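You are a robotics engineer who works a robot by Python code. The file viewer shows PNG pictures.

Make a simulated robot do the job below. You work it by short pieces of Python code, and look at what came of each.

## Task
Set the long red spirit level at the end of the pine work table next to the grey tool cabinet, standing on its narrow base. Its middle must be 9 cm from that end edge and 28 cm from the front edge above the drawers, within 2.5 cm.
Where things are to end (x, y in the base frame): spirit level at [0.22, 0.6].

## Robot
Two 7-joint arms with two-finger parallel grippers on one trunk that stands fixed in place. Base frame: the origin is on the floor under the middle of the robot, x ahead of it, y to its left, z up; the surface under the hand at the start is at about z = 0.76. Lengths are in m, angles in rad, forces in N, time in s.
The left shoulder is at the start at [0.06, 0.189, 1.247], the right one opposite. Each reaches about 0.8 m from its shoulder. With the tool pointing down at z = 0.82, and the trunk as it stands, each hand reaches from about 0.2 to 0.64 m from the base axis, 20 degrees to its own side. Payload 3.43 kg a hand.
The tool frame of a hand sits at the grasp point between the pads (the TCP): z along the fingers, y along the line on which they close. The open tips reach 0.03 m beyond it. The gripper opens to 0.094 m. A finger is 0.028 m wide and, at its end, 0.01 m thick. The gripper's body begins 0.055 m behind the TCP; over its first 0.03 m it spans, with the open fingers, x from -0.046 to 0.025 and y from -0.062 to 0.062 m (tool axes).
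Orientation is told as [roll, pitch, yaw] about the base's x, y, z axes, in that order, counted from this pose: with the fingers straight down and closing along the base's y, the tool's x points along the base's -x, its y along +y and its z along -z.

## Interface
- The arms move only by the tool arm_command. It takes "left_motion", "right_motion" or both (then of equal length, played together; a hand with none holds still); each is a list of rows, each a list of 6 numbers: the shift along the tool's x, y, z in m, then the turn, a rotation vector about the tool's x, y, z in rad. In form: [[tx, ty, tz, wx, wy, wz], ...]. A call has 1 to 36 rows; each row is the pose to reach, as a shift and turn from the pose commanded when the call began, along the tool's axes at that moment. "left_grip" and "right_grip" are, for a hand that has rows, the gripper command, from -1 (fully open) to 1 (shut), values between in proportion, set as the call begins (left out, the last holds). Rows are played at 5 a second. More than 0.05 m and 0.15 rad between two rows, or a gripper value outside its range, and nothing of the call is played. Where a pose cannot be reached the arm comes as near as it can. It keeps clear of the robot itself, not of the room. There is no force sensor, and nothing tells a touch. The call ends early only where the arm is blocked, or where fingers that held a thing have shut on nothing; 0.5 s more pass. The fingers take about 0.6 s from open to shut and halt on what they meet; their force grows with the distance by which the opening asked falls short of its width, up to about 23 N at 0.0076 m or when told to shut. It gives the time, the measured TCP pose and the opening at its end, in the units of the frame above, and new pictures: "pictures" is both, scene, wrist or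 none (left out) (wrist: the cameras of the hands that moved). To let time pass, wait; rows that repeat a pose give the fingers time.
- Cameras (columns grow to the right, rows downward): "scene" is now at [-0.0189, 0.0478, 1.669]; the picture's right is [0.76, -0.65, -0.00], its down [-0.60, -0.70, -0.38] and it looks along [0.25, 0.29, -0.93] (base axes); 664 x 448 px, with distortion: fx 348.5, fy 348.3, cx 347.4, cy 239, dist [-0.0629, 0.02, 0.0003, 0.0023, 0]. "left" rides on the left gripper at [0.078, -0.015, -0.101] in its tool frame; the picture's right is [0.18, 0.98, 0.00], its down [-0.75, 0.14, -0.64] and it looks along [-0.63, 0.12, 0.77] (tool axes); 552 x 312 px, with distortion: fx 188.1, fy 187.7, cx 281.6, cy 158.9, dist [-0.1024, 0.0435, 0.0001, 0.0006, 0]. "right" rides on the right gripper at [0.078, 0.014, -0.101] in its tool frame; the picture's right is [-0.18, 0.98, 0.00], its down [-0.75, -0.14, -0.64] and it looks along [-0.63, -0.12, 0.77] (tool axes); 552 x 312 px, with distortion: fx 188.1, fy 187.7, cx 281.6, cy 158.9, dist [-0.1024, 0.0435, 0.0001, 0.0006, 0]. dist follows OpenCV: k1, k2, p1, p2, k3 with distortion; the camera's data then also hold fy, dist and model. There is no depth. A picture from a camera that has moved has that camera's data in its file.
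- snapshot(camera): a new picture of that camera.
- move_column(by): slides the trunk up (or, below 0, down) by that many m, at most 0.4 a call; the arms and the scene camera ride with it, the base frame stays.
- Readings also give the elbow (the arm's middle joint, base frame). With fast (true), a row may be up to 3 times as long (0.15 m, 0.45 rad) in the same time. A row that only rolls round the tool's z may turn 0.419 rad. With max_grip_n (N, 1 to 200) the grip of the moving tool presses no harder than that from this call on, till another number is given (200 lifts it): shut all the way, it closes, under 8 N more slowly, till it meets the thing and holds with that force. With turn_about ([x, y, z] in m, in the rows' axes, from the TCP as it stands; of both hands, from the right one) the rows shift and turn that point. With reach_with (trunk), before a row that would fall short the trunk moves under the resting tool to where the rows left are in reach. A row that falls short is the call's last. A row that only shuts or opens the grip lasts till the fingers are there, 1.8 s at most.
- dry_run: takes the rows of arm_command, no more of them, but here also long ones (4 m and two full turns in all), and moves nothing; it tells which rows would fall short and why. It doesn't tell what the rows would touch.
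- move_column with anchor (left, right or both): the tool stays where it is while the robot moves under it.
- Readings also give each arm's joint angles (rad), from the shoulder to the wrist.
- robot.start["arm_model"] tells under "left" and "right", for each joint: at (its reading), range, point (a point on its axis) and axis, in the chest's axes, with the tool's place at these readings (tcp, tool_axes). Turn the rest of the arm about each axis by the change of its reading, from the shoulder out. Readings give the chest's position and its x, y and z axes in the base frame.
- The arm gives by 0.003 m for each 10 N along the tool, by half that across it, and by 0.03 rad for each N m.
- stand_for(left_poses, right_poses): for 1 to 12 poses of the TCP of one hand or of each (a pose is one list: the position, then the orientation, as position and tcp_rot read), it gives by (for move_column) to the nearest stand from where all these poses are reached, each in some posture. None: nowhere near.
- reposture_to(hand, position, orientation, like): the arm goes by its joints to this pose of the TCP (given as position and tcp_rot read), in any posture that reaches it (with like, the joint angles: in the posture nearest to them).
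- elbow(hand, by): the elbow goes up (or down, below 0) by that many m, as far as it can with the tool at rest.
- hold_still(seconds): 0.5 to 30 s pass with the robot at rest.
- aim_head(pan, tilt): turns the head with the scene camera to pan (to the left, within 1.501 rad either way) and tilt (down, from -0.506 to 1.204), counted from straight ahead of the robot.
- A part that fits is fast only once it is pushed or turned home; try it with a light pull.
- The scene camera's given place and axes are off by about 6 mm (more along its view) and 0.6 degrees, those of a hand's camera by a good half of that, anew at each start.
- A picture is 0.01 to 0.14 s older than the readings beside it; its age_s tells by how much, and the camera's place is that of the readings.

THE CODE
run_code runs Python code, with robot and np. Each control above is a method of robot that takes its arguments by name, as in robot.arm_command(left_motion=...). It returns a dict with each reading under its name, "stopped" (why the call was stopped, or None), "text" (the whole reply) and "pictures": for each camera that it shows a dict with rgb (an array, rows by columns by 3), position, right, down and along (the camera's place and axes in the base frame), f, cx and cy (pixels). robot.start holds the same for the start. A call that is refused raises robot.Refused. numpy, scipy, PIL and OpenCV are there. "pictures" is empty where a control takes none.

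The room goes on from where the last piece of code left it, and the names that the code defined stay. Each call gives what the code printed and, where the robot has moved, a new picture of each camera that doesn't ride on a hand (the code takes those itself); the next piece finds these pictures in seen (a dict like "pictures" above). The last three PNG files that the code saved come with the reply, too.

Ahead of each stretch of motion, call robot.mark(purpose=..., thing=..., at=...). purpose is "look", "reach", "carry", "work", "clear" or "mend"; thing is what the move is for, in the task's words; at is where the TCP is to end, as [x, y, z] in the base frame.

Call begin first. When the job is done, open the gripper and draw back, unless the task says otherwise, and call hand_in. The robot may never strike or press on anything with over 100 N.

Request:
begin()

```text
The code runs in /workdir/runs/start0.
time_s: 0.0
left_position: [0.3353, 0.4285, 1.065]
left_tcp_rot: [-0.002, 0.001, 0.0]
left_finger_gap: 0.0939
left_joint angles: [0.716, 0.382, 0.374, 1.845, 0.0, 0.539, -0.714]
left_elbow: [0.2064, 0.3154, 1.4835]
right_position: [0.4069, 0.0759, 1.093]
right_tcp_rot: [-0.003, 0.001, 0.001]
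right_finger_gap: 0.094
right_joint angles: [-0.651, 0.508, 0.326, 1.52, 0.0, 0.787, 0.651]
right_elbow: [0.2326, -0.0562, 1.4639]
trunk travel left (down, up): [-0.819, 0.171]
chest position: [0.0013, 0.0017, 1.2459]
chest axes: [[1.0, 0.0002, -0.0013], [-0.0002, 1.0, -0.0015], [0.0013, 0.0015, 1.0]]
head pan, tilt: [0.862, 1.178]
at 0 s; pictures: scene
```

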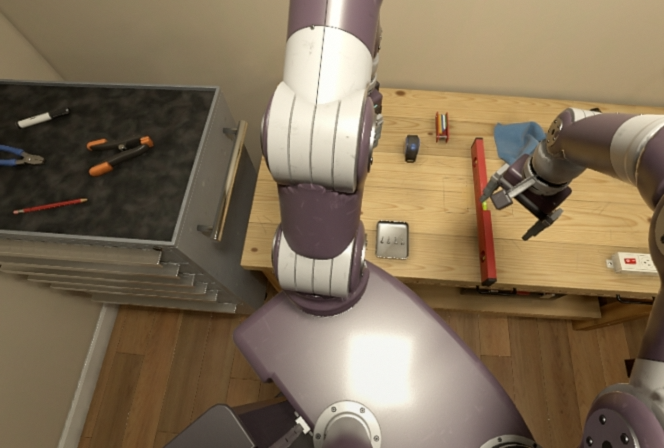

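```python
from PIL import Image
import cv2, json
print({k:(v if k not in('pictures',) else list(v.keys())) for k,v in robot.start.items()})
P={}
for c in ['scene','left','right']:
    r=robot.snapshot(camera=c)
    p=r['pictures'][c]; P[c]=p
    print(c,{k:v for k,v in p.items() if k!='rgb'})
    im=Image.fromarray(p['rgb']); im.resize((im.width*2,im.height*2),Image.LANCZOS).save(f'{c}0.png')
```

```text
{'stopped': None, 'text': 'time_s: 0.0\nleft_position: [0.3353, 0.4285, 1.065]\nleft_tcp_rot: [-0.002, 0.001, 0.0]\nleft_finger_gap: 0.0939\nleft_joint angles: [0.716, 0.382, 0.374, 1.845, 0.0, 0.539, -0.714]\nleft_elbow: [0.2064, 0.3154, 1.4835]\nright_position: [0.4069, 0.0759, 1.093]\nright_tcp_rot: [-0.003, 0.001, 0.001]\nright_finger_gap: 0.094\nright_joint angles: [-0.651, 0.508, 0.326, 1.52, 0.0, 0.787, 0.651]\nright_elbow: [0.2326, -0.0562, 1.4639]\ntrunk travel left (down, up): [-0.819, 0.171]\nchest position: [0.0013, 0.0017, 1.2459]\nchest axes: [[1.0, 0.0002, -0.0013], [-0.0002, 1.0, -0.0015], [0.0013, 0.0015, 1.0]]\nhead pan, tilt: [0.862, 1.178]', 'time_s': 0.0, 'left_position': [0.3353, 0.4285, 1.065], 'left_tcp_rot': [-0.002, 0.001, 0.0], 'left_finger_gap': 0.0939, 'left_joint angles': [0.716, 0.382, 0.374, 1.845, 0.0, 0.539, -0.714], 'left_elbow': [0.2064, 0.3154, 1.4835], 'right_position': [0.4069, 0.0759, 1.093], 'right_tcp_rot': [-0.003, 0.001, 0.001], 'right_finger_gap': 0.094, 'right_joint angles': [-0.651, 0.508, 0.326, 1.52, 0.0, 0.787, 0.651], 'right_elbow': [0.2326, -0.0562, 1.4639], 'trunk travel left (down, up)': [-0.819, 0.171], 'chest position': [0.0013, 0.0017, 1.2459], 'chest axes': [[1.0, 0.0002, -0.0013], [-0.0002, 1.0, -0.0015], [0.0013, 0.0015, 1.0]], 'head pan, tilt': [0.862, 1.178], 'pictures': ['scene', 'right', 'left'], 'arm_model':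 {'left': {'at': [0.71489, 0.3831, 0.37333, 1.84481, -0.00052, 0.53983, -0.71419], 'range': [[-2.25147, 2.25147], [-0.31416, 2.70526], [-0.45379, 1.65806], [0.03491, 2.56563], [-2.86234, 2.86234], [-2.00713, 0.95993], [-3.00197, 3.00197]], 'point': [[0.0585, 0.1871, -0.0992], [0.0583, 0.187, 0.0008], [0.1029, 0.2256, 0.1481], [0.2042, 0.3135, 0.2401], [0.2603, 0.3622, 0.1838], [0.332, 0.4245, 0.0263], [0.3321, 0.4246, -0.0437]], 'axis': [[-0.0013, -0.0015, 1.0], [-0.6555, 0.7552, 0.0002], [-0.6555, 0.7552, 0.0002], [-0.6555, 0.7552, 0.0002], [-0.3896, -0.3384, 0.8565], [-0.6552, 0.7555, 0.0005], [-0.0015, -0.0019, 1.0]], 'slides': [False, False, False, False, False, False, False], 'tcp': [0.3323, 0.4249, -0.1787], 'tool_axes': [[-1.0, -0.0002, -0.0015], [-0.0002, 1.0, 0.0019], [0.0015, 0.0019, -1.0]]}, 'right': {'at': [-0.65118, 0.50807, 0.32638, 1.52001, 0.00035, 0.78645, 0.65048], 'range': [[-2.25147, 2.25147], [-0.31416, 2.70526], [-0.45379, 1.65806], [0.03491, 2.56563], [-2.86234, 2.86234], [-2.00713, 0.95993], [-3.00197, 3.00197]], 'point': [[0.0585, -0.1905, -0.0998], [0.0583, -0.1907, 0.0002], [0.1196, -0.1441, 0.1391], [0.2315, -0.0588, 0.2203], [0.2998, -0.0068, 0.1839], [0.4036, 0.0724, 0.0543], [0.4037, 0.0725, -0.0157]], 'axis': [[0.0013, 0.0015, -1.0], [-0.6061, 0.7954, 0.0004], [-0.6061, 0.7954, 0.0004], [-0.6061, 0.7954, 0.0004], [0.5644, 0.4303, -0.7045], [-0.6059, 0.7956, 0.0006], [0.0017, 0.0021, -1.0]], 'slides': [False, False, False, False, False, False, False], 'tcp': [0.404, 0.0728, -0.1507], 'tool_axes': [[-1.0, -0.0004, -0.0017], [-0.0004, 1.0, 0.0021], [0.0017, 0.0021, -1.0]]}}}
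scene {'position': array([-0.0189,  0.0478,  1.669 ]), 'right': array([ 7.592e-01, -6.508e-01, -1.000e-04]), 'down': array([-0.602 , -0.7023, -0.3801]), 'along': array([ 0.2473,  0.2886, -0.925 ]), 'f': 348.5, 'cx': 347.4, 'cy': 239.0, 'fy': 348.3, 'dist': array([-0.0629,  0.02  ,  0.0003,  0.0023,  0.    ]), 'model': 'radial', 'age_s': 0.039}
left {'position': array([0.2574, 0.4133, 1.1652]), 'right': array([-1.862e-01,  9.825e-01,  5.000e-04]), 'down': array([0.7542, 0.1426, 0.641 ]), 'along': array([ 0.6297,  0.1196, -0.7676]), 'f': 188.1, 'cx': 281.6, 'cy': 158.9, 'fy': 187.7, 'dist': array([-1.024e-01,  4.350e-02,  1.000e-04,  6.000e-04,  0.000e+00]), 'model': 'radial', 'age_s': 0.048}
right {'position': array([0.3294, 0.0903, 1.1955]), 'right': array([ 1.833e-01,  9.830e-01, -1.000e-04]), 'down': array([ 0.7538, -0.1405,  0.6419]), 'along': array([ 0.6309, -0.1177, -0.7668]), 'f': 188.1, 'cx': 281.6, 'cy': 158.9, 'fy': 187.7, 'dist': array([-1.024e-01,  4.350e-02,  1.000e-04,  6.000e-04,  0.000e+00]), 'model': 'radial', 'age_s': 0.038}
at 0 s; pictures: scene0.png, left0.png, right0.png
```

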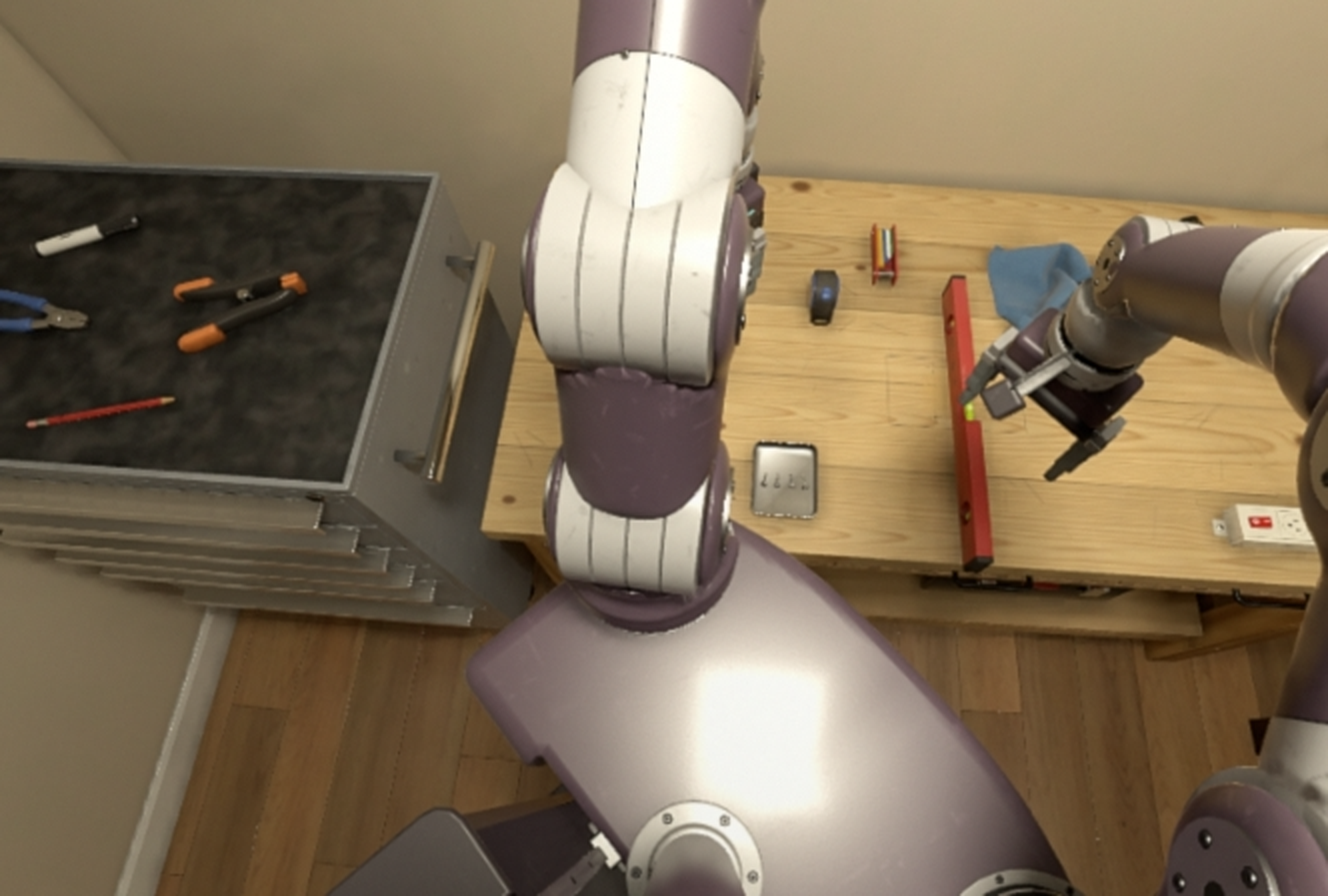

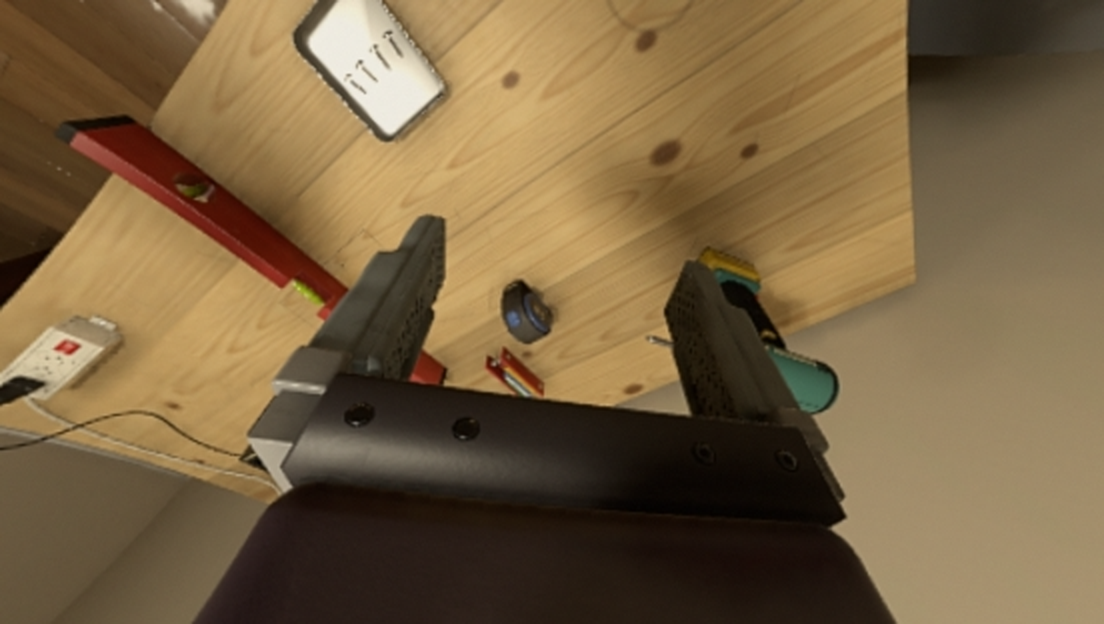

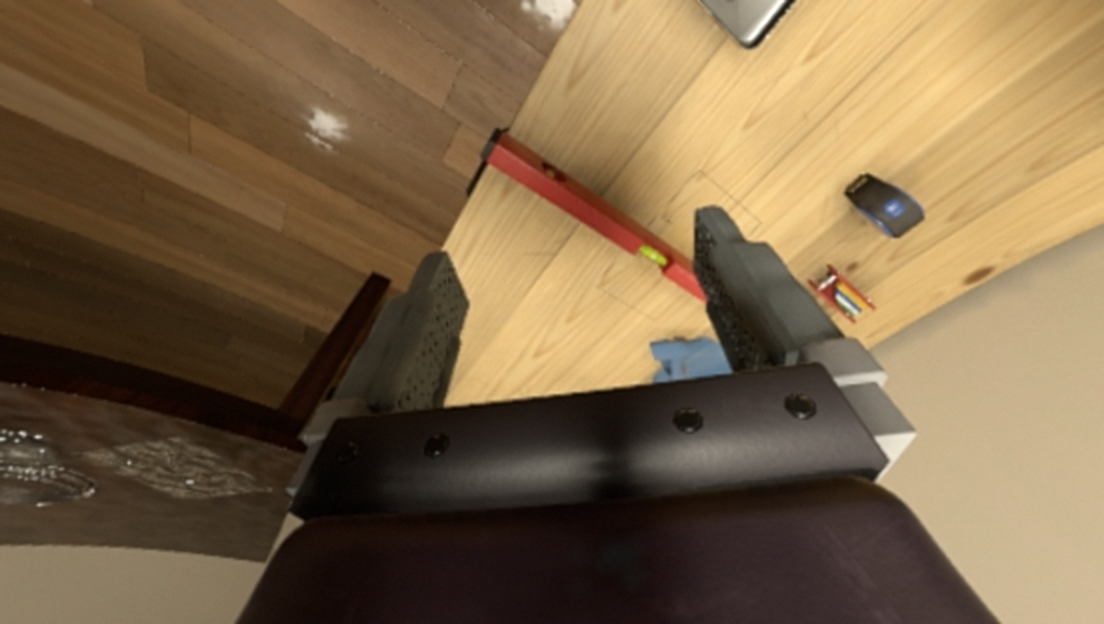

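```python
def K(p): return np.array([[p['f'],0,p['cx']],[0,p['fy'],p['cy']],[0,0,1.]])
def Rm(p): return np.array([p['right'],p['down'],p['along']])
def ray(p,u,v):
    x=cv2.undistortPointsIter(np.array([[[u,v]]],float),K(p),np.array(p['dist']),None,None,(3,100,1e-9))[0,0]
    d=Rm(p).T@np.array([x[0],x[1],1]); return d/np.linalg.norm(d)
def onz(p,u,v,z):
    d=ray(p,u,v); o=np.array(p['position']); return o+d*(z-o[2])/d[2]
def proj(p,X):
    X=np.atleast_2d(X).astype(float); c=(X-p['position'])@Rm(p).T
    uv,_=cv2.projectPoints(c,np.zeros(3),np.zeros(3),K(p),np.array(p['dist'])); uv=uv[:,0]; uv[c[:,2]<=0.01]=-1000
    return uv
def tri(obs):
    A=np.zeros((3,3));b=np.zeros(3)
    for p,u,v in obs:
        d=ray(p,u,v);M=np.eye(3)-np.outer(d,d);A+=M;b+=M@p['position']
    X=np.linalg.solve(A,b)
    return X,[np.round(proj(p,X)[0]-[u,v],1) for p,u,v in obs]
def ortho(p,z,x0=-0.2,x1=0.9,y0=-0.2,y1=1.0,s=0.00125,grid=True):
    xs=np.arange(x1,x0,-s); ys=np.arange(y1,y0,-s)
    Y,X=np.meshgrid(ys,xs)
    uv=proj(p,np.c_[X.ravel(),Y.ravel(),np.full(X.size,z)]).reshape(*X.shape,2).astype(np.float32)
    im=cv2.remap(p['rgb'],uv[...,0],uv[...,1],cv2.INTER_CUBIC)
    if grid:
        for x in np.arange(np.ceil(x0*10)/10,x1,0.1):
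            r=int((x1-x)/s); im[min(r,im.shape[0]-1),::4]=(0,255,255); cv2.putText(im,f'x{x:.1f}',(2,r-2),0,0.4,(0,255,255))
        for y in np.arange(np.ceil(y0*10)/10,y1,0.1):
            c=int((y1-y)/s); im[::4,min(c,im.shape[1]-1)]=(0,255,255); cv2.putText(im,f'y{y:.1f}',(c+2,12),0,0.4,(0,255,255))
        cv2.circle(im,(int((y1-0.6)/s),int((x1-0.22)/s)),6,(255,0,255),2)
    return im
def crop(p,u0,v0,u1,v1,k,name):
    im=cv2.resize(p['rgb'][v0:v1,u0:u1],None,fx=k,fy=k,interpolation=cv2.INTER_CUBIC); Image.fromarray(im).save(name); return im
for c in P: Image.fromarray(ortho(P[c],0.76)).save(f'o_{c}.png')
```

```text
at 0 s; pictures: o_scene.png, o_left.png, o_right.png
```

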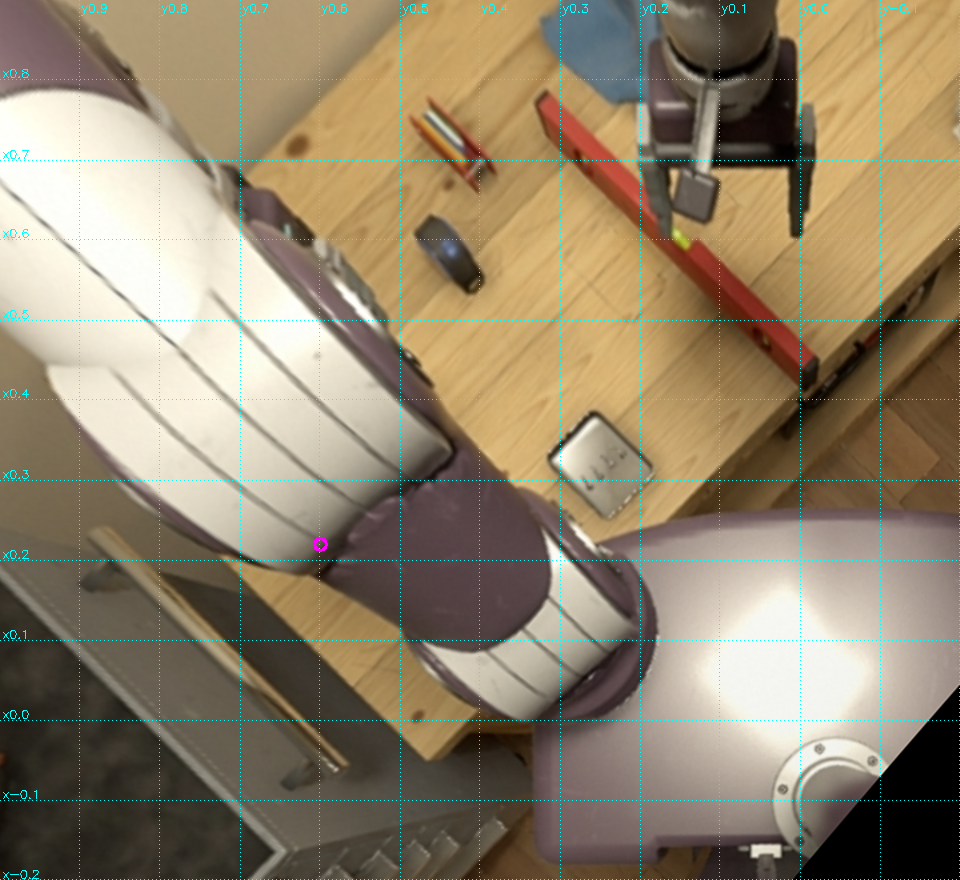

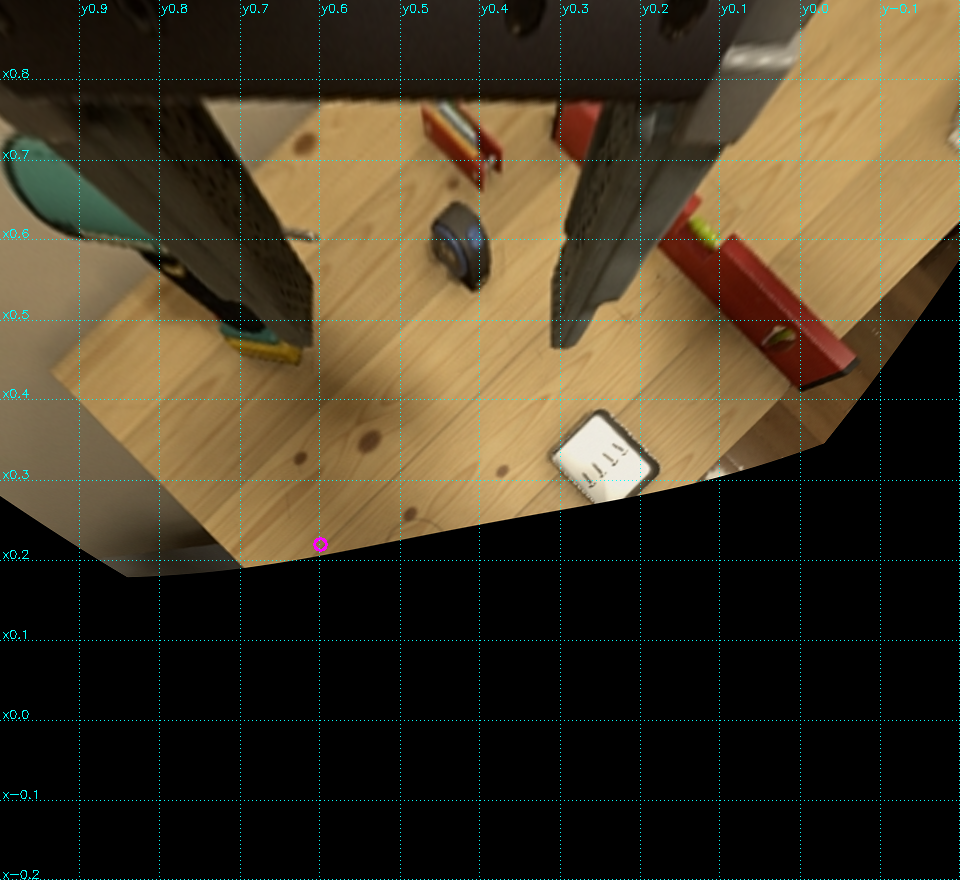

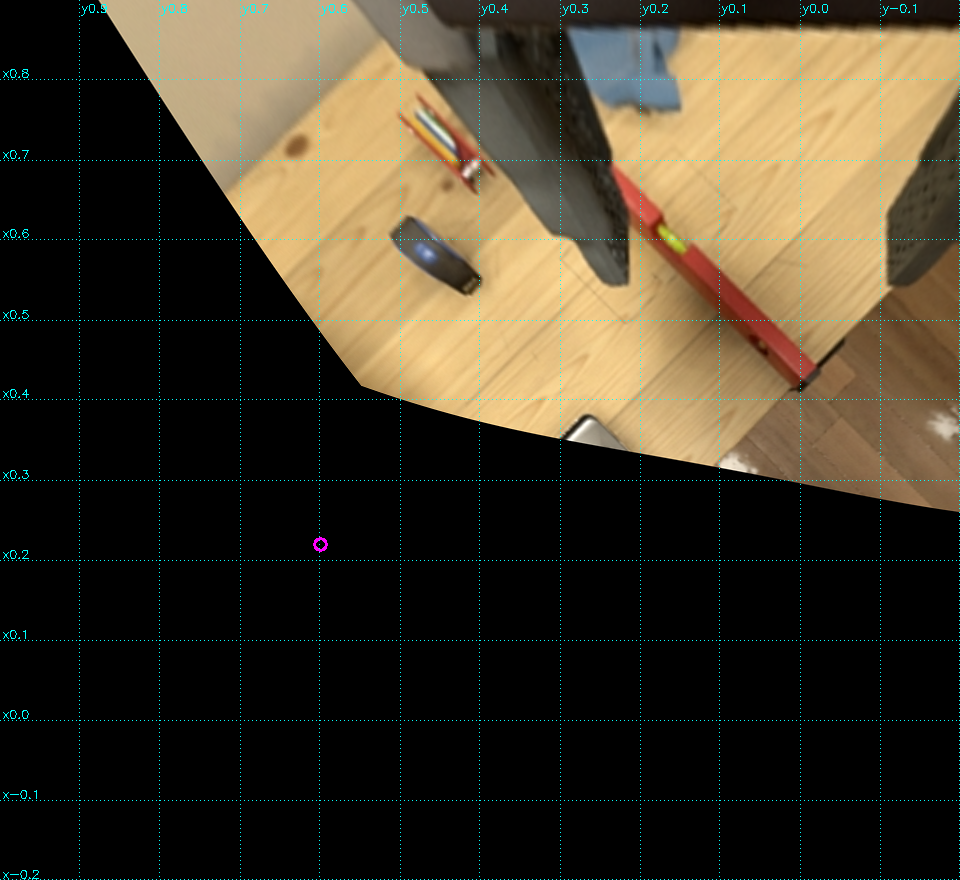

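```python
crop(P['scene'],440,125,530,300,6,'c_s.png')
crop(P['left'],15,40,235,205,5,'c_l.png')
crop(P['right'],225,50,370,165,7,'c_r.png')
```

```text
at 0 s; pictures: c_s.png, c_l.png, c_r.png
```

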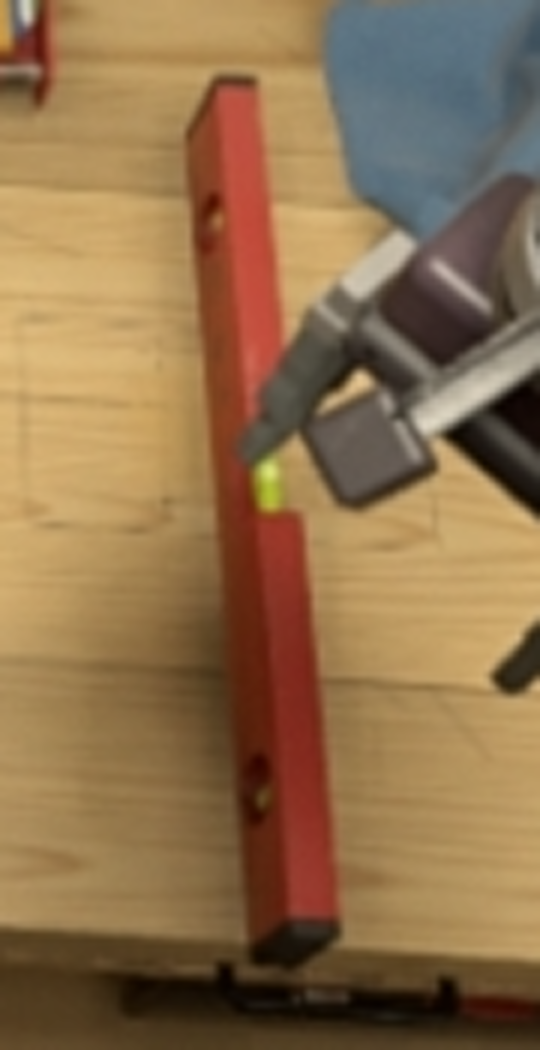

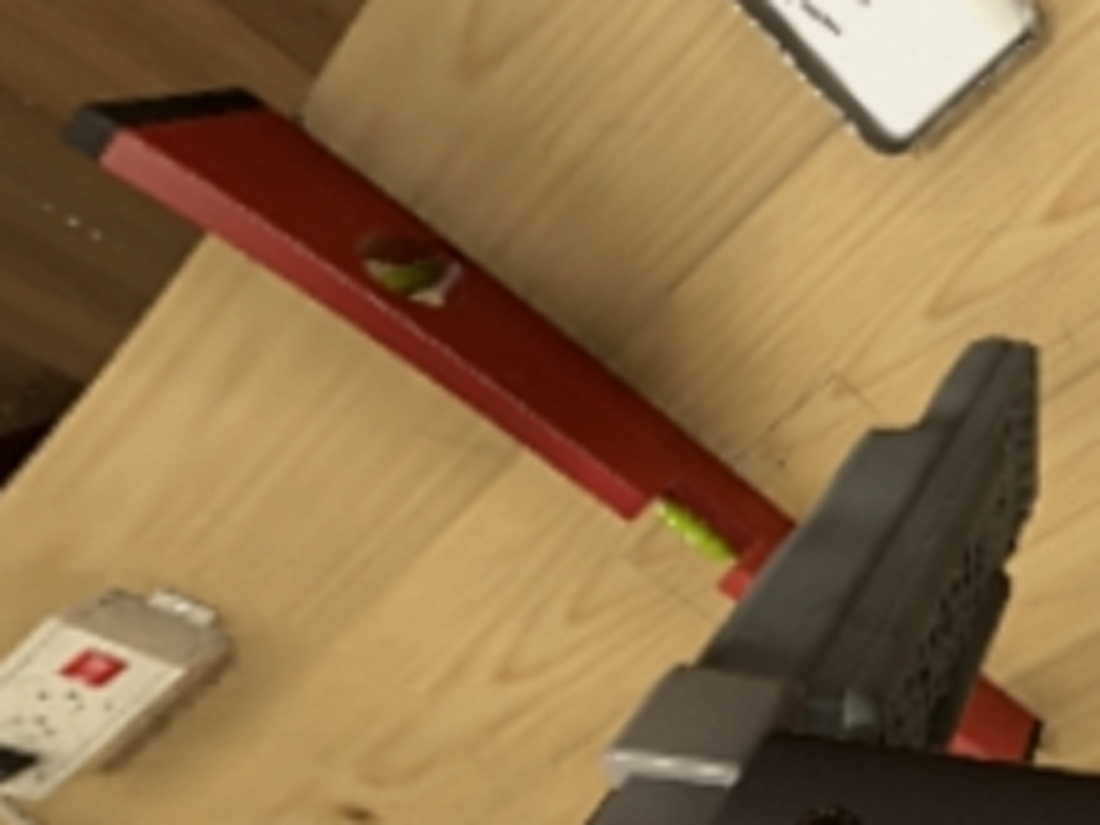

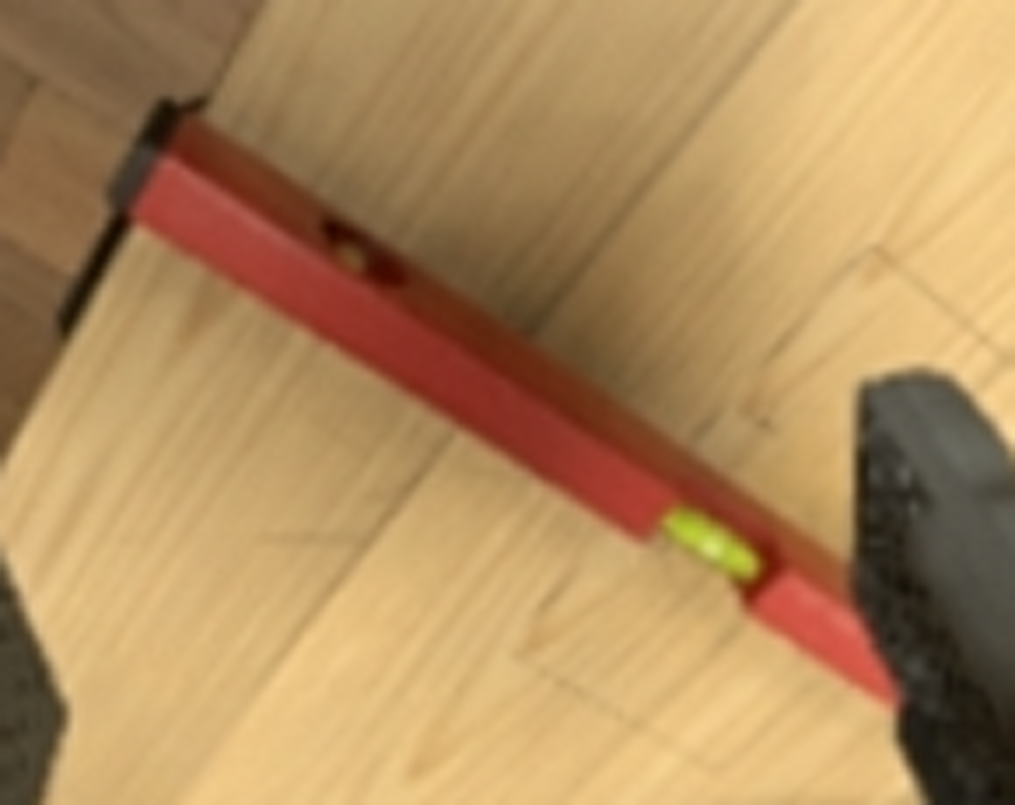

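```python
S=lambda x,y:(P['scene'],440+(x+.5)/6-.5,125+(y+.5)/6-.5)
L=lambda x,y:(P['left'],15+(x+.5)/5-.5,40+(y+.5)/5-.5)
Rr=lambda x,y:(P['right'],225+(x+.5)/7-.5,50+(y+.5)/7-.5)
np.set_printoptions(precision=4,suppress=True)
pts={
'near top left (red)':[S(289,921),L(120,127),Rr(168,155)],
'near top right (red)':[S(337,919),L(98,160),Rr(130,213)],
'near bottom left (cap)':[S(251,962),L(240,88),Rr(165,98)],
'notch near left':[S(258,515),L(652,497),Rr(675,500)],
'notch near right':[S(303,513),L(630,522),Rr(645,543)],
'notch far right':[L(720,588),Rr(748,606)],
'notch far left':[L(740,567),Rr(785,568)],
'vial':[S(268,478),L(695,530),Rr(711,545)],
'far bottom left':[S(186,135),L(1044,722)],
}
for k,o in pts.items(): print(k,*tri(o))
S2=lambda x,y:(P['scene'],(x+.5)/2-.5,(y+.5)/2-.5)
L2=lambda x,y:(P['left'],(x+.5)/2-.5,(y+.5)/2-.5)
R2=lambda x,y:(P['right'],(x+.5)/2-.5,(y+.5)/2-.5)
print('knot',*tri([S2(801,186),L2(633,389),R2(980,274)]))
print('scratch corner',*tri([S(25,525),L(835,373),Rr(877,247)]))
for z in (0.81,0.815,0.82):
    print(z,[onz(*S(*q),z) for q in [(216,76),(256,76),(293,932),(340,930)]])
print('table corner front',onz(*S2(482,531),0.76),'edge',onz(*S2(524,320),0.76),'front',onz(*S2(900,558),0.76),onz(*S2(1300,587),0.76))
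print('back corner',onz(*L2(915,281),0.76),onz(*L2(908,5),0.76))
```

```text
near top left (red) [0.4162 0.0027 0.8063] [array([-1. , -1.3]), array([ 1.2, -0.2]), array([-2.4,  0.4])]
near top right (red) [ 0.4303 -0.0112  0.8076] [array([-1.1, -0.6]), array([ 0.7, -0. ]), array([-1.6,  0.8])]
near bottom left (cap) [ 0.4109 -0.0021  0.759 ] [array([-1. , -0.7]), array([ 0.4, -0.1]), array([-1.4,  0.7])]
notch near left [0.5513 0.139  0.8088] [array([-0.9, -0.2]), array([0. , 0.6]), array([-1., -0.])]
notch near right [0.565  0.1267 0.8125] [array([-1.4, -0.4]), array([-0. ,  0.4]), array([-1.4,  0.5])]
notch far right [0.5959 0.1638 0.8141] [array([-0.1, -0.4]), array([0.2, 0.4])]
notch far left [0.582  0.1764 0.8131] [array([-0., -0.]), array([ 0., -0.])]
vial [0.5744 0.1503 0.802 ] [array([-1.1, -0.4]), array([-0. ,  0.8]), array([-1.4, -0.2])]
far bottom left [0.7242 0.3145 0.7648] [array([-0.2,  0.5]), array([0.1, 0.5])]
knot [0.7039 0.6145 0.7751] [array([0.4, 1. ]), array([0.7, 0.2]), array([0.5, 0.4])]
scratch corner [0.4936 0.2156 0.7636] [array([-0.3, -1.3]), array([-0.1, -0.3]), array([-1.4, -0.4])]
0.81 [array([0.7288, 0.3167, 0.81  ]), array([0.7448, 0.3034, 0.81  ]), array([ 0.4111, -0.0053,  0.81  ]), array([ 0.4272, -0.0181,  0.81  ])]
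0.815 [array([0.7245, 0.3151, 0.815 ]), array([0.7403, 0.3019, 0.815 ]), array([ 0.4086, -0.005 ,  0.815 ]), array([ 0.4246, -0.0177,  0.815 ])]
0.82 [array([0.7201, 0.3136, 0.82  ]), array([0.7359, 0.3004, 0.82  ]), array([ 0.4061, -0.0047,  0.82  ]), array([ 0.422 , -0.0173,  0.82  ])]
table corner front [-0.05    0.4634  0.76  ] edge [0.195 0.711 0.76 ] front [0.3585 0.063  0.76  ] [ 0.7468 -0.328   0.76  ]
back corner [0.4349 0.9363 0.76  ] [0.1933 0.6992 0.76  ]
at 0 s; pictures: none, as the robot has not moved
```

```python
from scipy.spatial.transform import Rotation as Rot
from scipy.interpolate import CubicSpline, PchipInterpolator
C0=np.array([-0.046,0.461]); ea=np.array([1,-1])/2**.5; eb=np.array([1,1])/2**.5
ab=lambda X:np.array([(X[:2]-C0)@ea,(X[:2]-C0)@eb,X[2]])
xy=lambda a,b,z:np.r_[C0+a*ea+b*eb,z]
# cabinet back vertical edge seen by left camera
for q in [(915,55),(1000,55),(1100,50)]:
    d=ray(*L2(*q)); print('az',np.degrees(np.arctan2(d[1],d[0])),d)
for z in (0.85,0.9,0.95,1.0,1.05):
    X=onz(*S2(438,175),z); d=X-P['left']['position']
    print(z,'back corner',ab(X),'az',round(np.degrees(np.arctan2(d[1],d[0])),1),'front',ab(onz(*S2(351,489),z)),'handle',ab(onz(*S2(494,245),z)),ab(onz(*S2(442,480),z)))
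R0=np.diag([-1.,1,-1])
Rt=lambda rpy:Rot.from_euler('xyz',rpy).as_matrix()@R0
def rows(p0,rpy0,poses):
    Ra=Rt(rpy0)
    return [list(map(float,np.r_[Ra.T@(np.array(p)-p0),Rot.from_matrix(Ra.T@Rt(r)).as_rotvec()])) for p,r in poses]
st=robot.start
yaw=np.radians(45.4)
print(robot.stand_for(left_poses=[[0.573,0.151,0.797,0,0,yaw],[0.573,0.151,0.92,0,0,yaw],[0.219,0.6,0.797,0,0,yaw],[0.219,0.6,1.0,0,0,yaw],list(xy(0.3,0.21,0.91))+[0,0,yaw]])['text'])
print('right goal px',proj(P['right'],[[0.38,-0.15,1.06],[0.38,-0.25,1.06],[0.38,-0.25,0.9]])*2, proj(P['scene'],[[0.38,-0.15,1.06],[0.38,-0.25,1.06]])*2)
for z in (0,0.4,0.75): print(z,onz(*R2(380,280),z),onz(*R2(290,420),z),onz(*R2(5,385),z))
```

```text
az 96.57347928478535 [-0.0713  0.6188 -0.7823]
az 96.69855580305747 [-0.0814  0.6933 -0.7161]
az 96.6701223706029 [-0.0878  0.7511 -0.6544]
0.85 back corner [-0.1629  0.5512  0.85  ] az 93.0 front [-0.1548  0.0141  0.85  ] handle [-0.0444  0.4164  0.85  ] [-0.0384  0.0356  0.85  ]
0.9 back corner [-0.1339  0.5009  0.9   ] az 95.1 front [-0.1263 -0.0034  0.9   ] handle [-0.0227  0.3743  0.9   ] [-0.017   0.0167  0.9   ]
0.95 back corner [-0.105   0.4506  0.95  ] az 97.6 front [-0.0979 -0.0209  0.95  ] handle [-0.0009  0.3322  0.95  ] [ 0.0043 -0.0021  0.95  ]
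1.0 back corner [-0.076   0.4003  1.    ] az 100.9 front [-0.0694 -0.0385  1.    ] handle [0.0208 0.2901 1.    ] [ 0.0257 -0.0209  1.    ]
1.05 back corner [-0.0471  0.3499  1.05  ] az 105.2 front [-0.0409 -0.056   1.05  ] handle [0.0425 0.248  1.05  ] [ 0.047  -0.0398  1.05  ]
by: -0.1
right goal px [[  63.142   284.6989]
 [-240.3769  315.4036]
 [ 178.6792  195.3717]] [[1180.4404  624.3194]
 [1276.023   712.0851]]
0 [ 0.9893 -0.763   0.    ] [ 1.7739 -1.7751  0.    ] [ 1.23   -2.8764  0.    ]
0.4 [ 0.7685 -0.4775  0.4   ] [ 1.2906 -1.151   0.4   ] [ 0.9286 -1.8837  0.4   ]
0.75 [ 0.5753 -0.2277  0.75  ] [ 0.8677 -0.6049  0.75  ] [ 0.665  -1.0152  0.75  ]
at 0 s; pictures: scene
```

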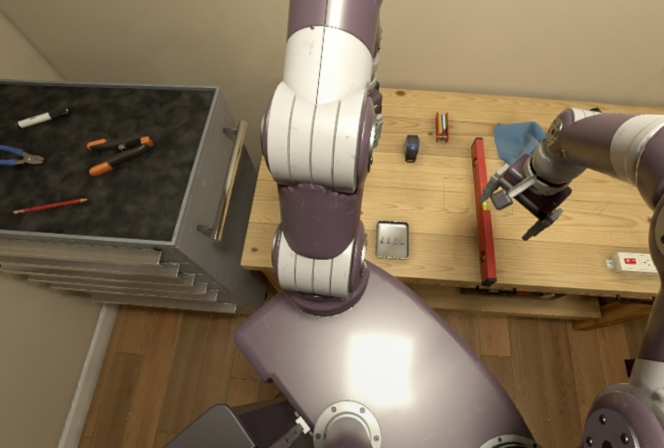

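```python
pl=np.array(st['left_position']); rl=np.array(st['left_tcp_rot']); pr=np.array(st['right_position']); rr=np.array(st['right_tcp_rot'])
for q in [[0.573,0.151,0.797],[0.573,0.151,0.92],[0.219,0.6,0.797],[0.219,0.6,1.0],list(xy(0.3,0.21,0.91))]:
    print(q,robot.stand_for(left_poses=[list(q)+[0,0,yaw]])['text'])
Lp=[([0.45,0.32,1.03],[0,0,yaw/2]),([0.573,0.151,0.9],[0,0,yaw]),([0.573,0.151,0.797],[0,0,yaw]),([0.573,0.151,0.91],[0,0,yaw]),(xy(0.3,0.21,0.91),[0,0,yaw]),([0.219,0.6,0.797],[0,0,yaw])]
Rp=[([0.4,-0.1,1.093],[0,0,0])]+[([0.38,-0.2,1.093],[0,0,0])]*5
print(robot.dry_run(left_motion=rows(pl,rl,Lp),right_motion=rows(pr,rr,Rp))['text'])
```

```text
[0.573, 0.151, 0.797] by: -0.2
[0.573, 0.151, 0.92] by: -0.1
[0.219, 0.6, 0.797] by: -0.1
[0.219, 0.6, 1.0] by: 0.0
[np.float64(0.3146244584051392), np.float64(0.39736038969321075), np.float64(0.91)] by: 0.0
every row is in reach
at 0 s; pictures: scene
```

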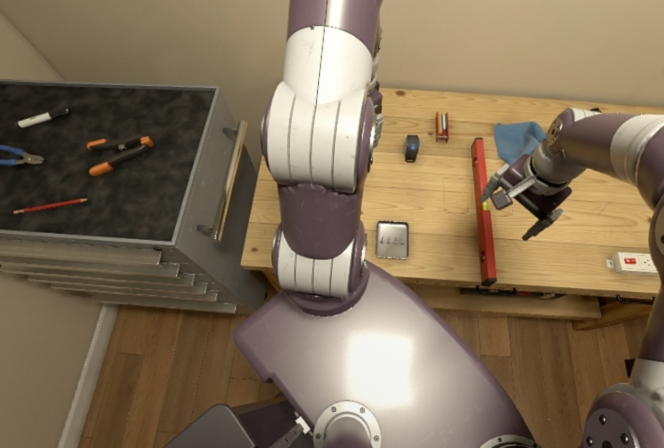

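```python
ease=lambda t:0.5-0.5*np.cos(np.pi*np.clip(t,0,1))
def bez(ctrl,n=400):
    t=np.linspace(0,1,n)[:,None]; c=[np.array(q,float)[None] for q in ctrl]
    while len(c)>1: c=[(1-t)*a+t*b for a,b in zip(c[:-1],c[1:])]
    return c[0]
def along(path,fr):
    s=np.r_[0,np.cumsum(np.linalg.norm(np.diff(path,axis=0),axis=1))]
    return np.array([np.interp(np.array(fr)*s[-1],s,path[:,i]) for i in range(3)]).T
n=16; t=np.arange(1,n+1)/n
pre=np.array([0.573,0.151,0.885])
pos=along(bez([pl,[0.45,0.32,1.04],[0.573,0.151,0.99],pre]),ease(t))
Lp=[(q,rl*(1-e)+np.array([0,0,yaw])*e) for q,e in zip(pos,ease(t/0.9))]
pr1=np.array([0.40,-0.14,1.093])
Rp=[(pr+(pr1-pr)*e,rr) for e in ease(t/0.6)]
lm,rm=rows(pl,rl,Lp),rows(pr,rr,Rp)
print(np.linalg.norm(np.diff(np.vstack([pl,pos]),axis=0),axis=1).max())
d=robot.dry_run(left_motion=lm,right_motion=rm)['text']; print(d)
if d.startswith('every'):
    robot.mark(purpose='reach',thing='spirit level',at=[0.573,0.151,0.798])
    r=robot.arm_command(left_motion=lm,right_motion=rm,left_grip=-1,pictures='both'); print(r['text'])
    P1=r['pictures']; cur=(pre.copy(),np.array([0,0,yaw]))
    crop(P1['left'],0,0,552,312,2,'l1.png'); crop(P1['scene'],0,0,664,448,2,'s1.png')
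    Image.fromarray(ortho(P1['scene'],0.76)).save('o1.png')
```

```text
0.04217601164870506
every row is in reach
time_s: 4.5
left_position: [0.5729, 0.1495, 0.8857]
left_tcp_rot: [0.002, 0.001, 0.788]
left_finger_gap: 0.0939
left_joint angles: [-0.077, 1.257, 0.208, 0.984, -0.002, 0.691, 0.869]
left_elbow: [0.3732, 0.1652, 1.2775]
right_position: [0.3995, -0.1417, 1.0927]
right_tcp_rot: [-0.003, 0.001, 0.001]
right_finger_gap: 0.094
right_joint angles: [-0.143, 0.215, 0.456, 1.878, -0.002, 0.593, 0.145]
right_elbow: [0.2187, -0.1679, 1.5039]
left joints allow a turn about the tool's z of: [3.84, -2.094]
right joints allow a turn about the tool's z of: [2.793, -3.142]
trunk travel left (down, up): [-0.819, 0.171]
chest position: [0.0036, 0.0002, 1.2469]
chest axes: [[1.0, 0.0, -0.002], [0.0, 1.0, 0.0], [0.002, 0.0, 1.0]]
head pan, tilt: [0.862, 1.178]
at 4 s; pictures: scene, l1.png, s1.png, o1.png
```

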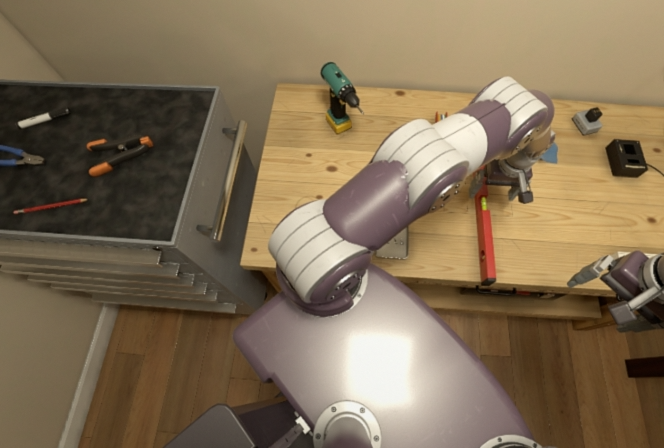

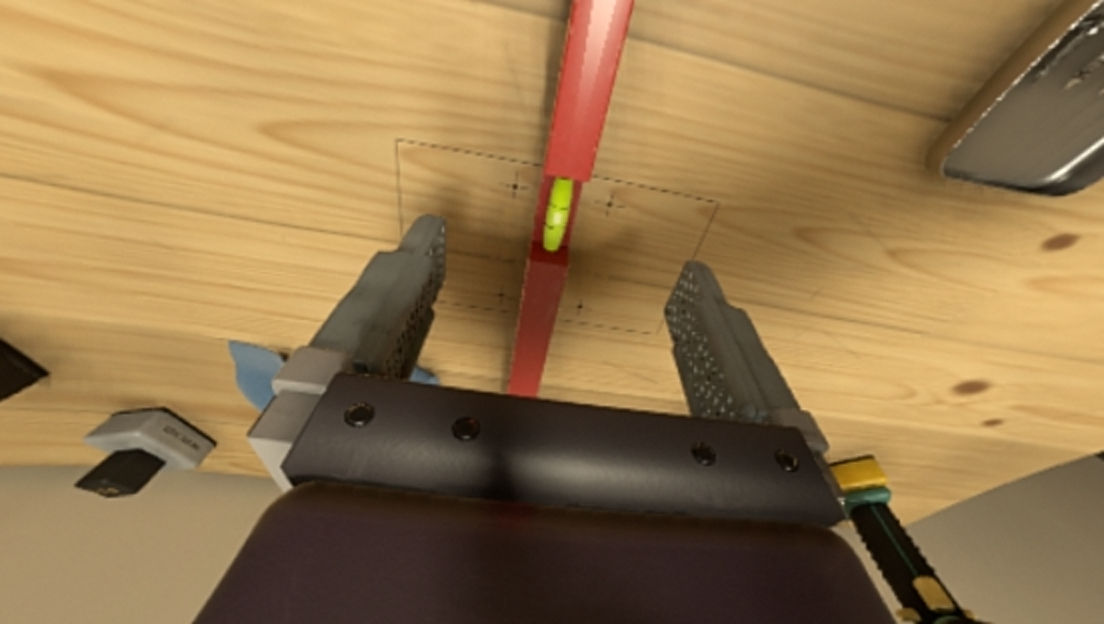

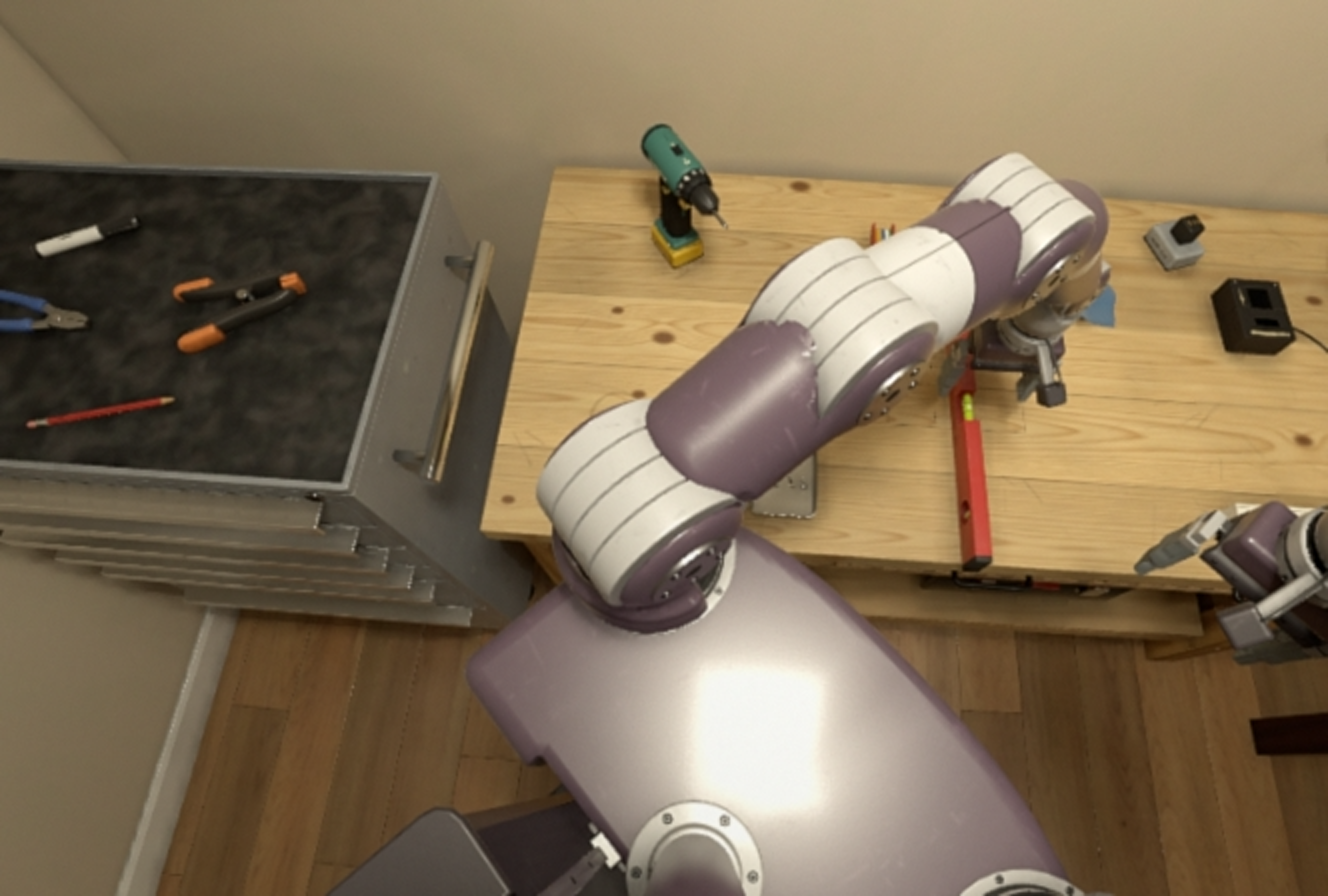

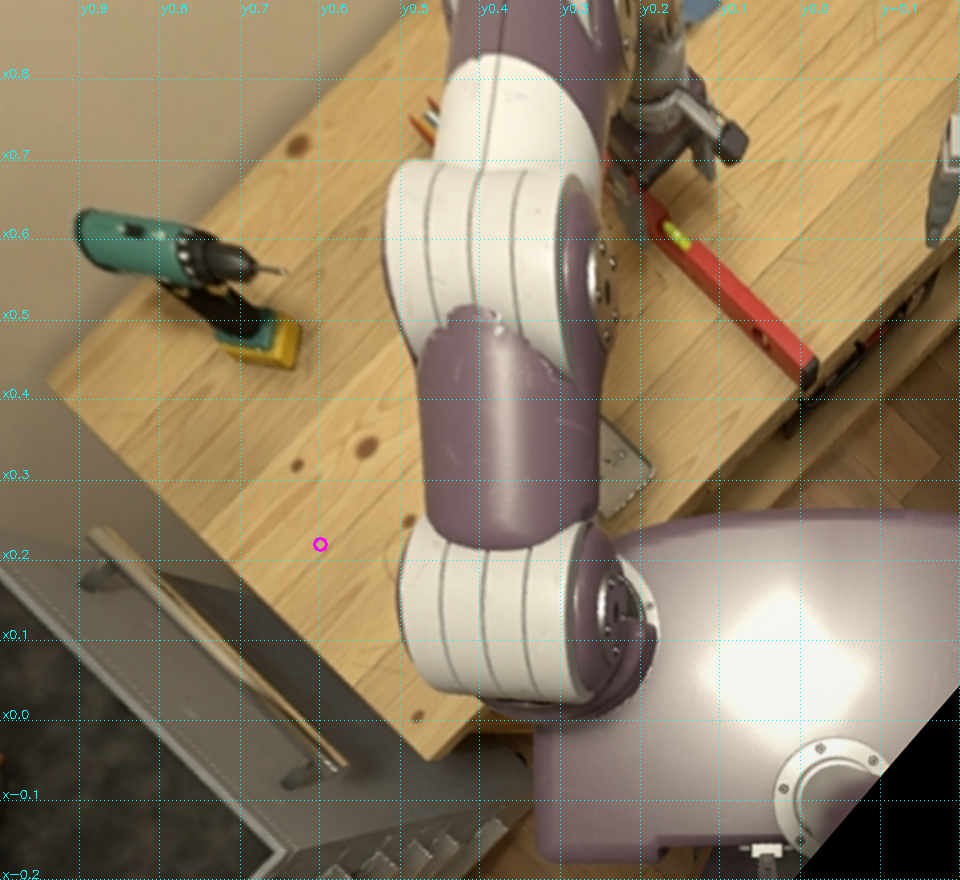

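```python
L1=lambda x,y:(P1['left'],(x+.5)/2-.5,(y+.5)/2-.5)
S1=lambda x,y:(P1['scene'],(x+.5)/2-.5,(y+.5)/2-.5)
for k,o in {'nl':[L1(591,180),L(652,497),Rr(675,500)],'nr':[L1(545,174),L(630,522),Rr(645,543)],'fl':[L1(568,266),L(740,567),Rr(785,568)],'fr':[L1(530,261),L(720,588),Rr(748,606)],'vial':[L1(558,216),L(695,530),Rr(711,545)],
 'scr':[L1(717,202),L(835,373),Rr(877,247)],'scr2':[L1(397,140),Rr(520,655)],'knot':[L1(1060,242),L2(511,79)],'knot2':[L1(971,387),L2(666,152)]}.items(): print(k,*tri(o))
a=(onz(*L1(572,2),0.812)+onz(*L1(633,4),0.812))/2; b=(onz(*L1(508,392),0.812)+onz(*L1(537,396),0.812))/2
print(a,b,np.degrees(np.arctan2(*(b-a)[[1,0]])))
print('notch centre',np.mean([onz(*L1(*q),0.812) for q in [(591,180),(545,174),(568,266),(530,261)]],axis=0))
for k,o in {'bit':[S1(727,228),L2(648,338)],'rear':[S1(657,139),L2(822,387)]}.items():
    X,e=tri(o); print(k,X,ab(X),e)
print('drill base',[ab(onz(*S1(*q),0.76)) for q in [(653,237),(673,268),(703,256)]])
print('tape',ab(tri([S2(823,293),L2(513,320),R2(893,208)])[0]))
print('corners',onz(*S1(482,531),0.76),onz(*S1(555,168),0.76))
print(ab(np.array([0.573,0.151,0])),ab(np.array([0.22,0.6,0])))
```

```text
nl [0.5508 0.1409 0.8098] [array([ 0.9, -1.7]), array([0.5, 0.8]), array([-0.2, -0.1])]
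nr [0.566  0.1278 0.8113] [array([ 2.6, -0.6]), array([0.8, 0.5]), array([-1. ,  0.6])]
fl [0.5856 0.1756 0.8101] [array([ 1.8, -0.8]), array([0.5, 0.3]), array([-0.6,  0.7])]
fr [0.6007 0.1621 0.8099] [array([ 2.4, -0.5]), array([ 0.5, -0.1]), array([-0.8,  1.2])]
vial [0.5756 0.1515 0.8013] [array([ 2., -1.]), array([0.7, 1. ]), array([-0.9,  0. ])]
scr [0.4974 0.2163 0.76  ] [array([2.2, 0.2]), array([1. , 0.4]), array([-1.5,  0.6])]
scr2 [0.6334 0.0786 0.7691] [array([2.7, 2.5]), array([-1.3,  0.3])]
knot [0.3116 0.3739 0.7607] [array([ 1.2, -0.8]), array([0.3, 0.6])]
knot2 [0.3486 0.54   0.7599] [array([ 0.5, -0.6]), array([0.1, 0.7])]
[0.5136 0.0868 0.812 ] [0.6752 0.2464 0.812 ] 44.6387331869014
notch centre [0.5775 0.1505 0.812 ]
bit [0.4348 0.5116 0.9571] [0.3042 0.3758 0.9571] [array([-0. , -0.2]), array([-0.2, -0.3])]
rear [0.481  0.7126 0.939 ] [0.1947 0.5505 0.939 ] [array([ 0.4, -0. ]), array([ 0.7, -0.3])]
drill base [array([0.1802, 0.5266, 0.76  ]), array([0.2192, 0.4647, 0.76  ]), array([0.2659, 0.4928, 0.76  ])]
tape [0.453  0.3793 0.8306]
corners [-0.0495  0.4627  0.76  ] [0.422  0.9412 0.76  ]
[0.6569 0.2185 0.    ] [0.0898 0.2864 0.    ]
at 4 s; pictures: none, as the robot has not moved
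```

```python
yaw=np.radians(45.1); ori=np.array([0,0,yaw])
def go(pos,oris=None,**kw):
    global cur
    if oris is None: oris=[cur[1]]*len(pos)
    r=robot.arm_command(left_motion=rows(cur[0],cur[1],list(zip(pos,oris))),**kw)
    cur=(np.array(pos[-1]),np.array(oris[-1]))
    print(r['stopped'],r['time_s'],r['left_position'],r['left_tcp_rot'],r['left_finger_gap'])
    return r
g=np.array([0.576,0.152,0.797])
robot.mark(purpose='reach',thing='spirit level',at=g.tolist())
e=ease(np.arange(1,7)/6)
r=go([cur[0]+(g-cur[0])*k for k in e],[cur[1]+(ori-cur[1])*k for k in e])
if r['stopped'] is None and np.linalg.norm(np.array(r['left_position'])-g)<0.005:
    r=go([g],left_grip=1,pictures='both'); P2=r['pictures']; rg=r
    crop(P2['left'],0,0,552,312,2,'l2.png')
print(r['text'])
```

```text
None 6.1 [0.5764, 0.1508, 0.7983] [0.002, 0.001, 0.788] 0.0939
None 6.8 [0.5764, 0.1509, 0.7982] [0.006, 0.001, 0.788] 0.0263
time_s: 6.8
left_position: [0.5764, 0.1509, 0.7982]
left_tcp_rot: [0.006, 0.001, 0.788]
left_finger_gap: 0.0263
left_joint angles: [-0.075, 1.604, 0.115, 0.696, -0.003, 0.728, 0.866]
left_elbow: [0.3716, 0.1664, 1.1834]
right_position: [0.3996, -0.1419, 1.0928]
right_tcp_rot: [-0.003, 0.001, 0.001]
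right_finger_gap: 0.094
right_joint angles: [-0.143, 0.215, 0.456, 1.878, -0.002, 0.593, 0.143]
right_elbow: [0.2187, -0.1679, 1.5039]
left joints allow a turn about the tool's z of: [3.84, -2.094]
trunk travel left (down, up): [-0.819, 0.171]
chest position: [0.0039, 0.0002, 1.2469]
chest axes: [[1.0, 0.0, -0.0022], [0.0, 1.0, 0.0], [0.0022, 0.0, 1.0]]
head pan, tilt: [0.862, 1.178]
at 7 s; pictures: scene, l2.png
```

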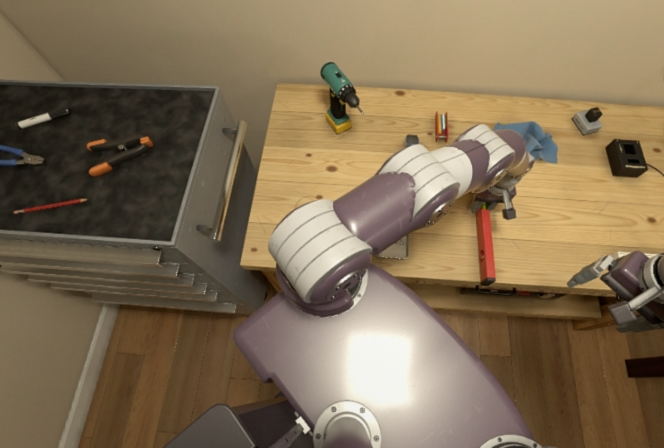

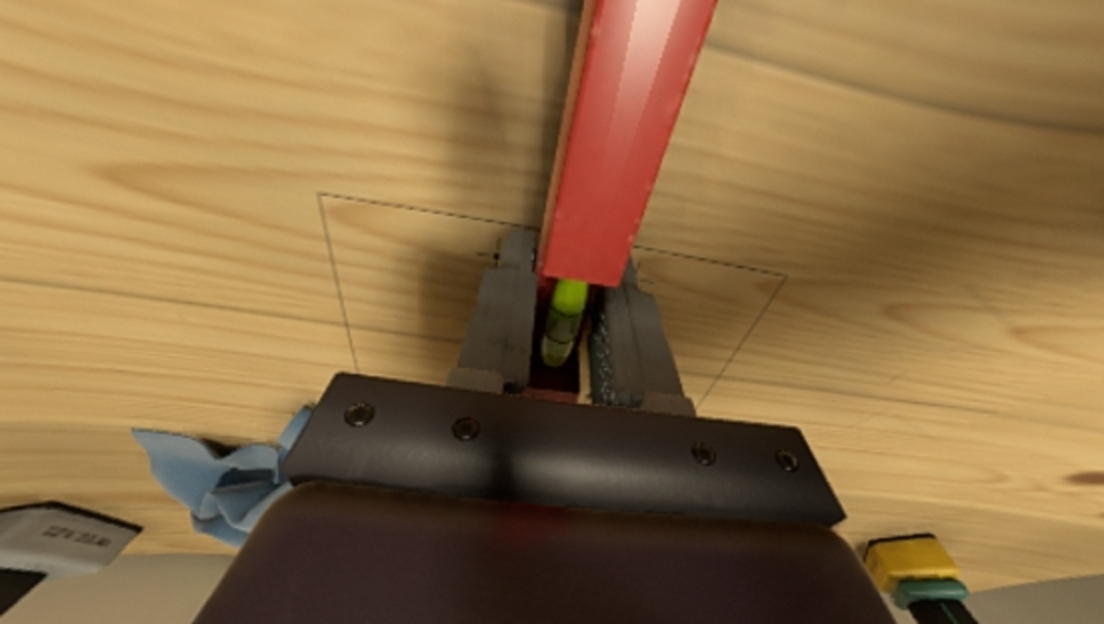

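```python
r=robot.snapshot(camera='left'); print(r['text']); print(list(r.keys()))
P2b=r['pictures']['left']
crop(P2b,0,0,552,312,2,'l2b.png'); crop(P2b,215,90,365,220,6,'l2c.png')
```

```text
taken
['stopped', 'text', 'taken', 'pictures']
at 7 s; pictures: l2b.png, l2c.png
```

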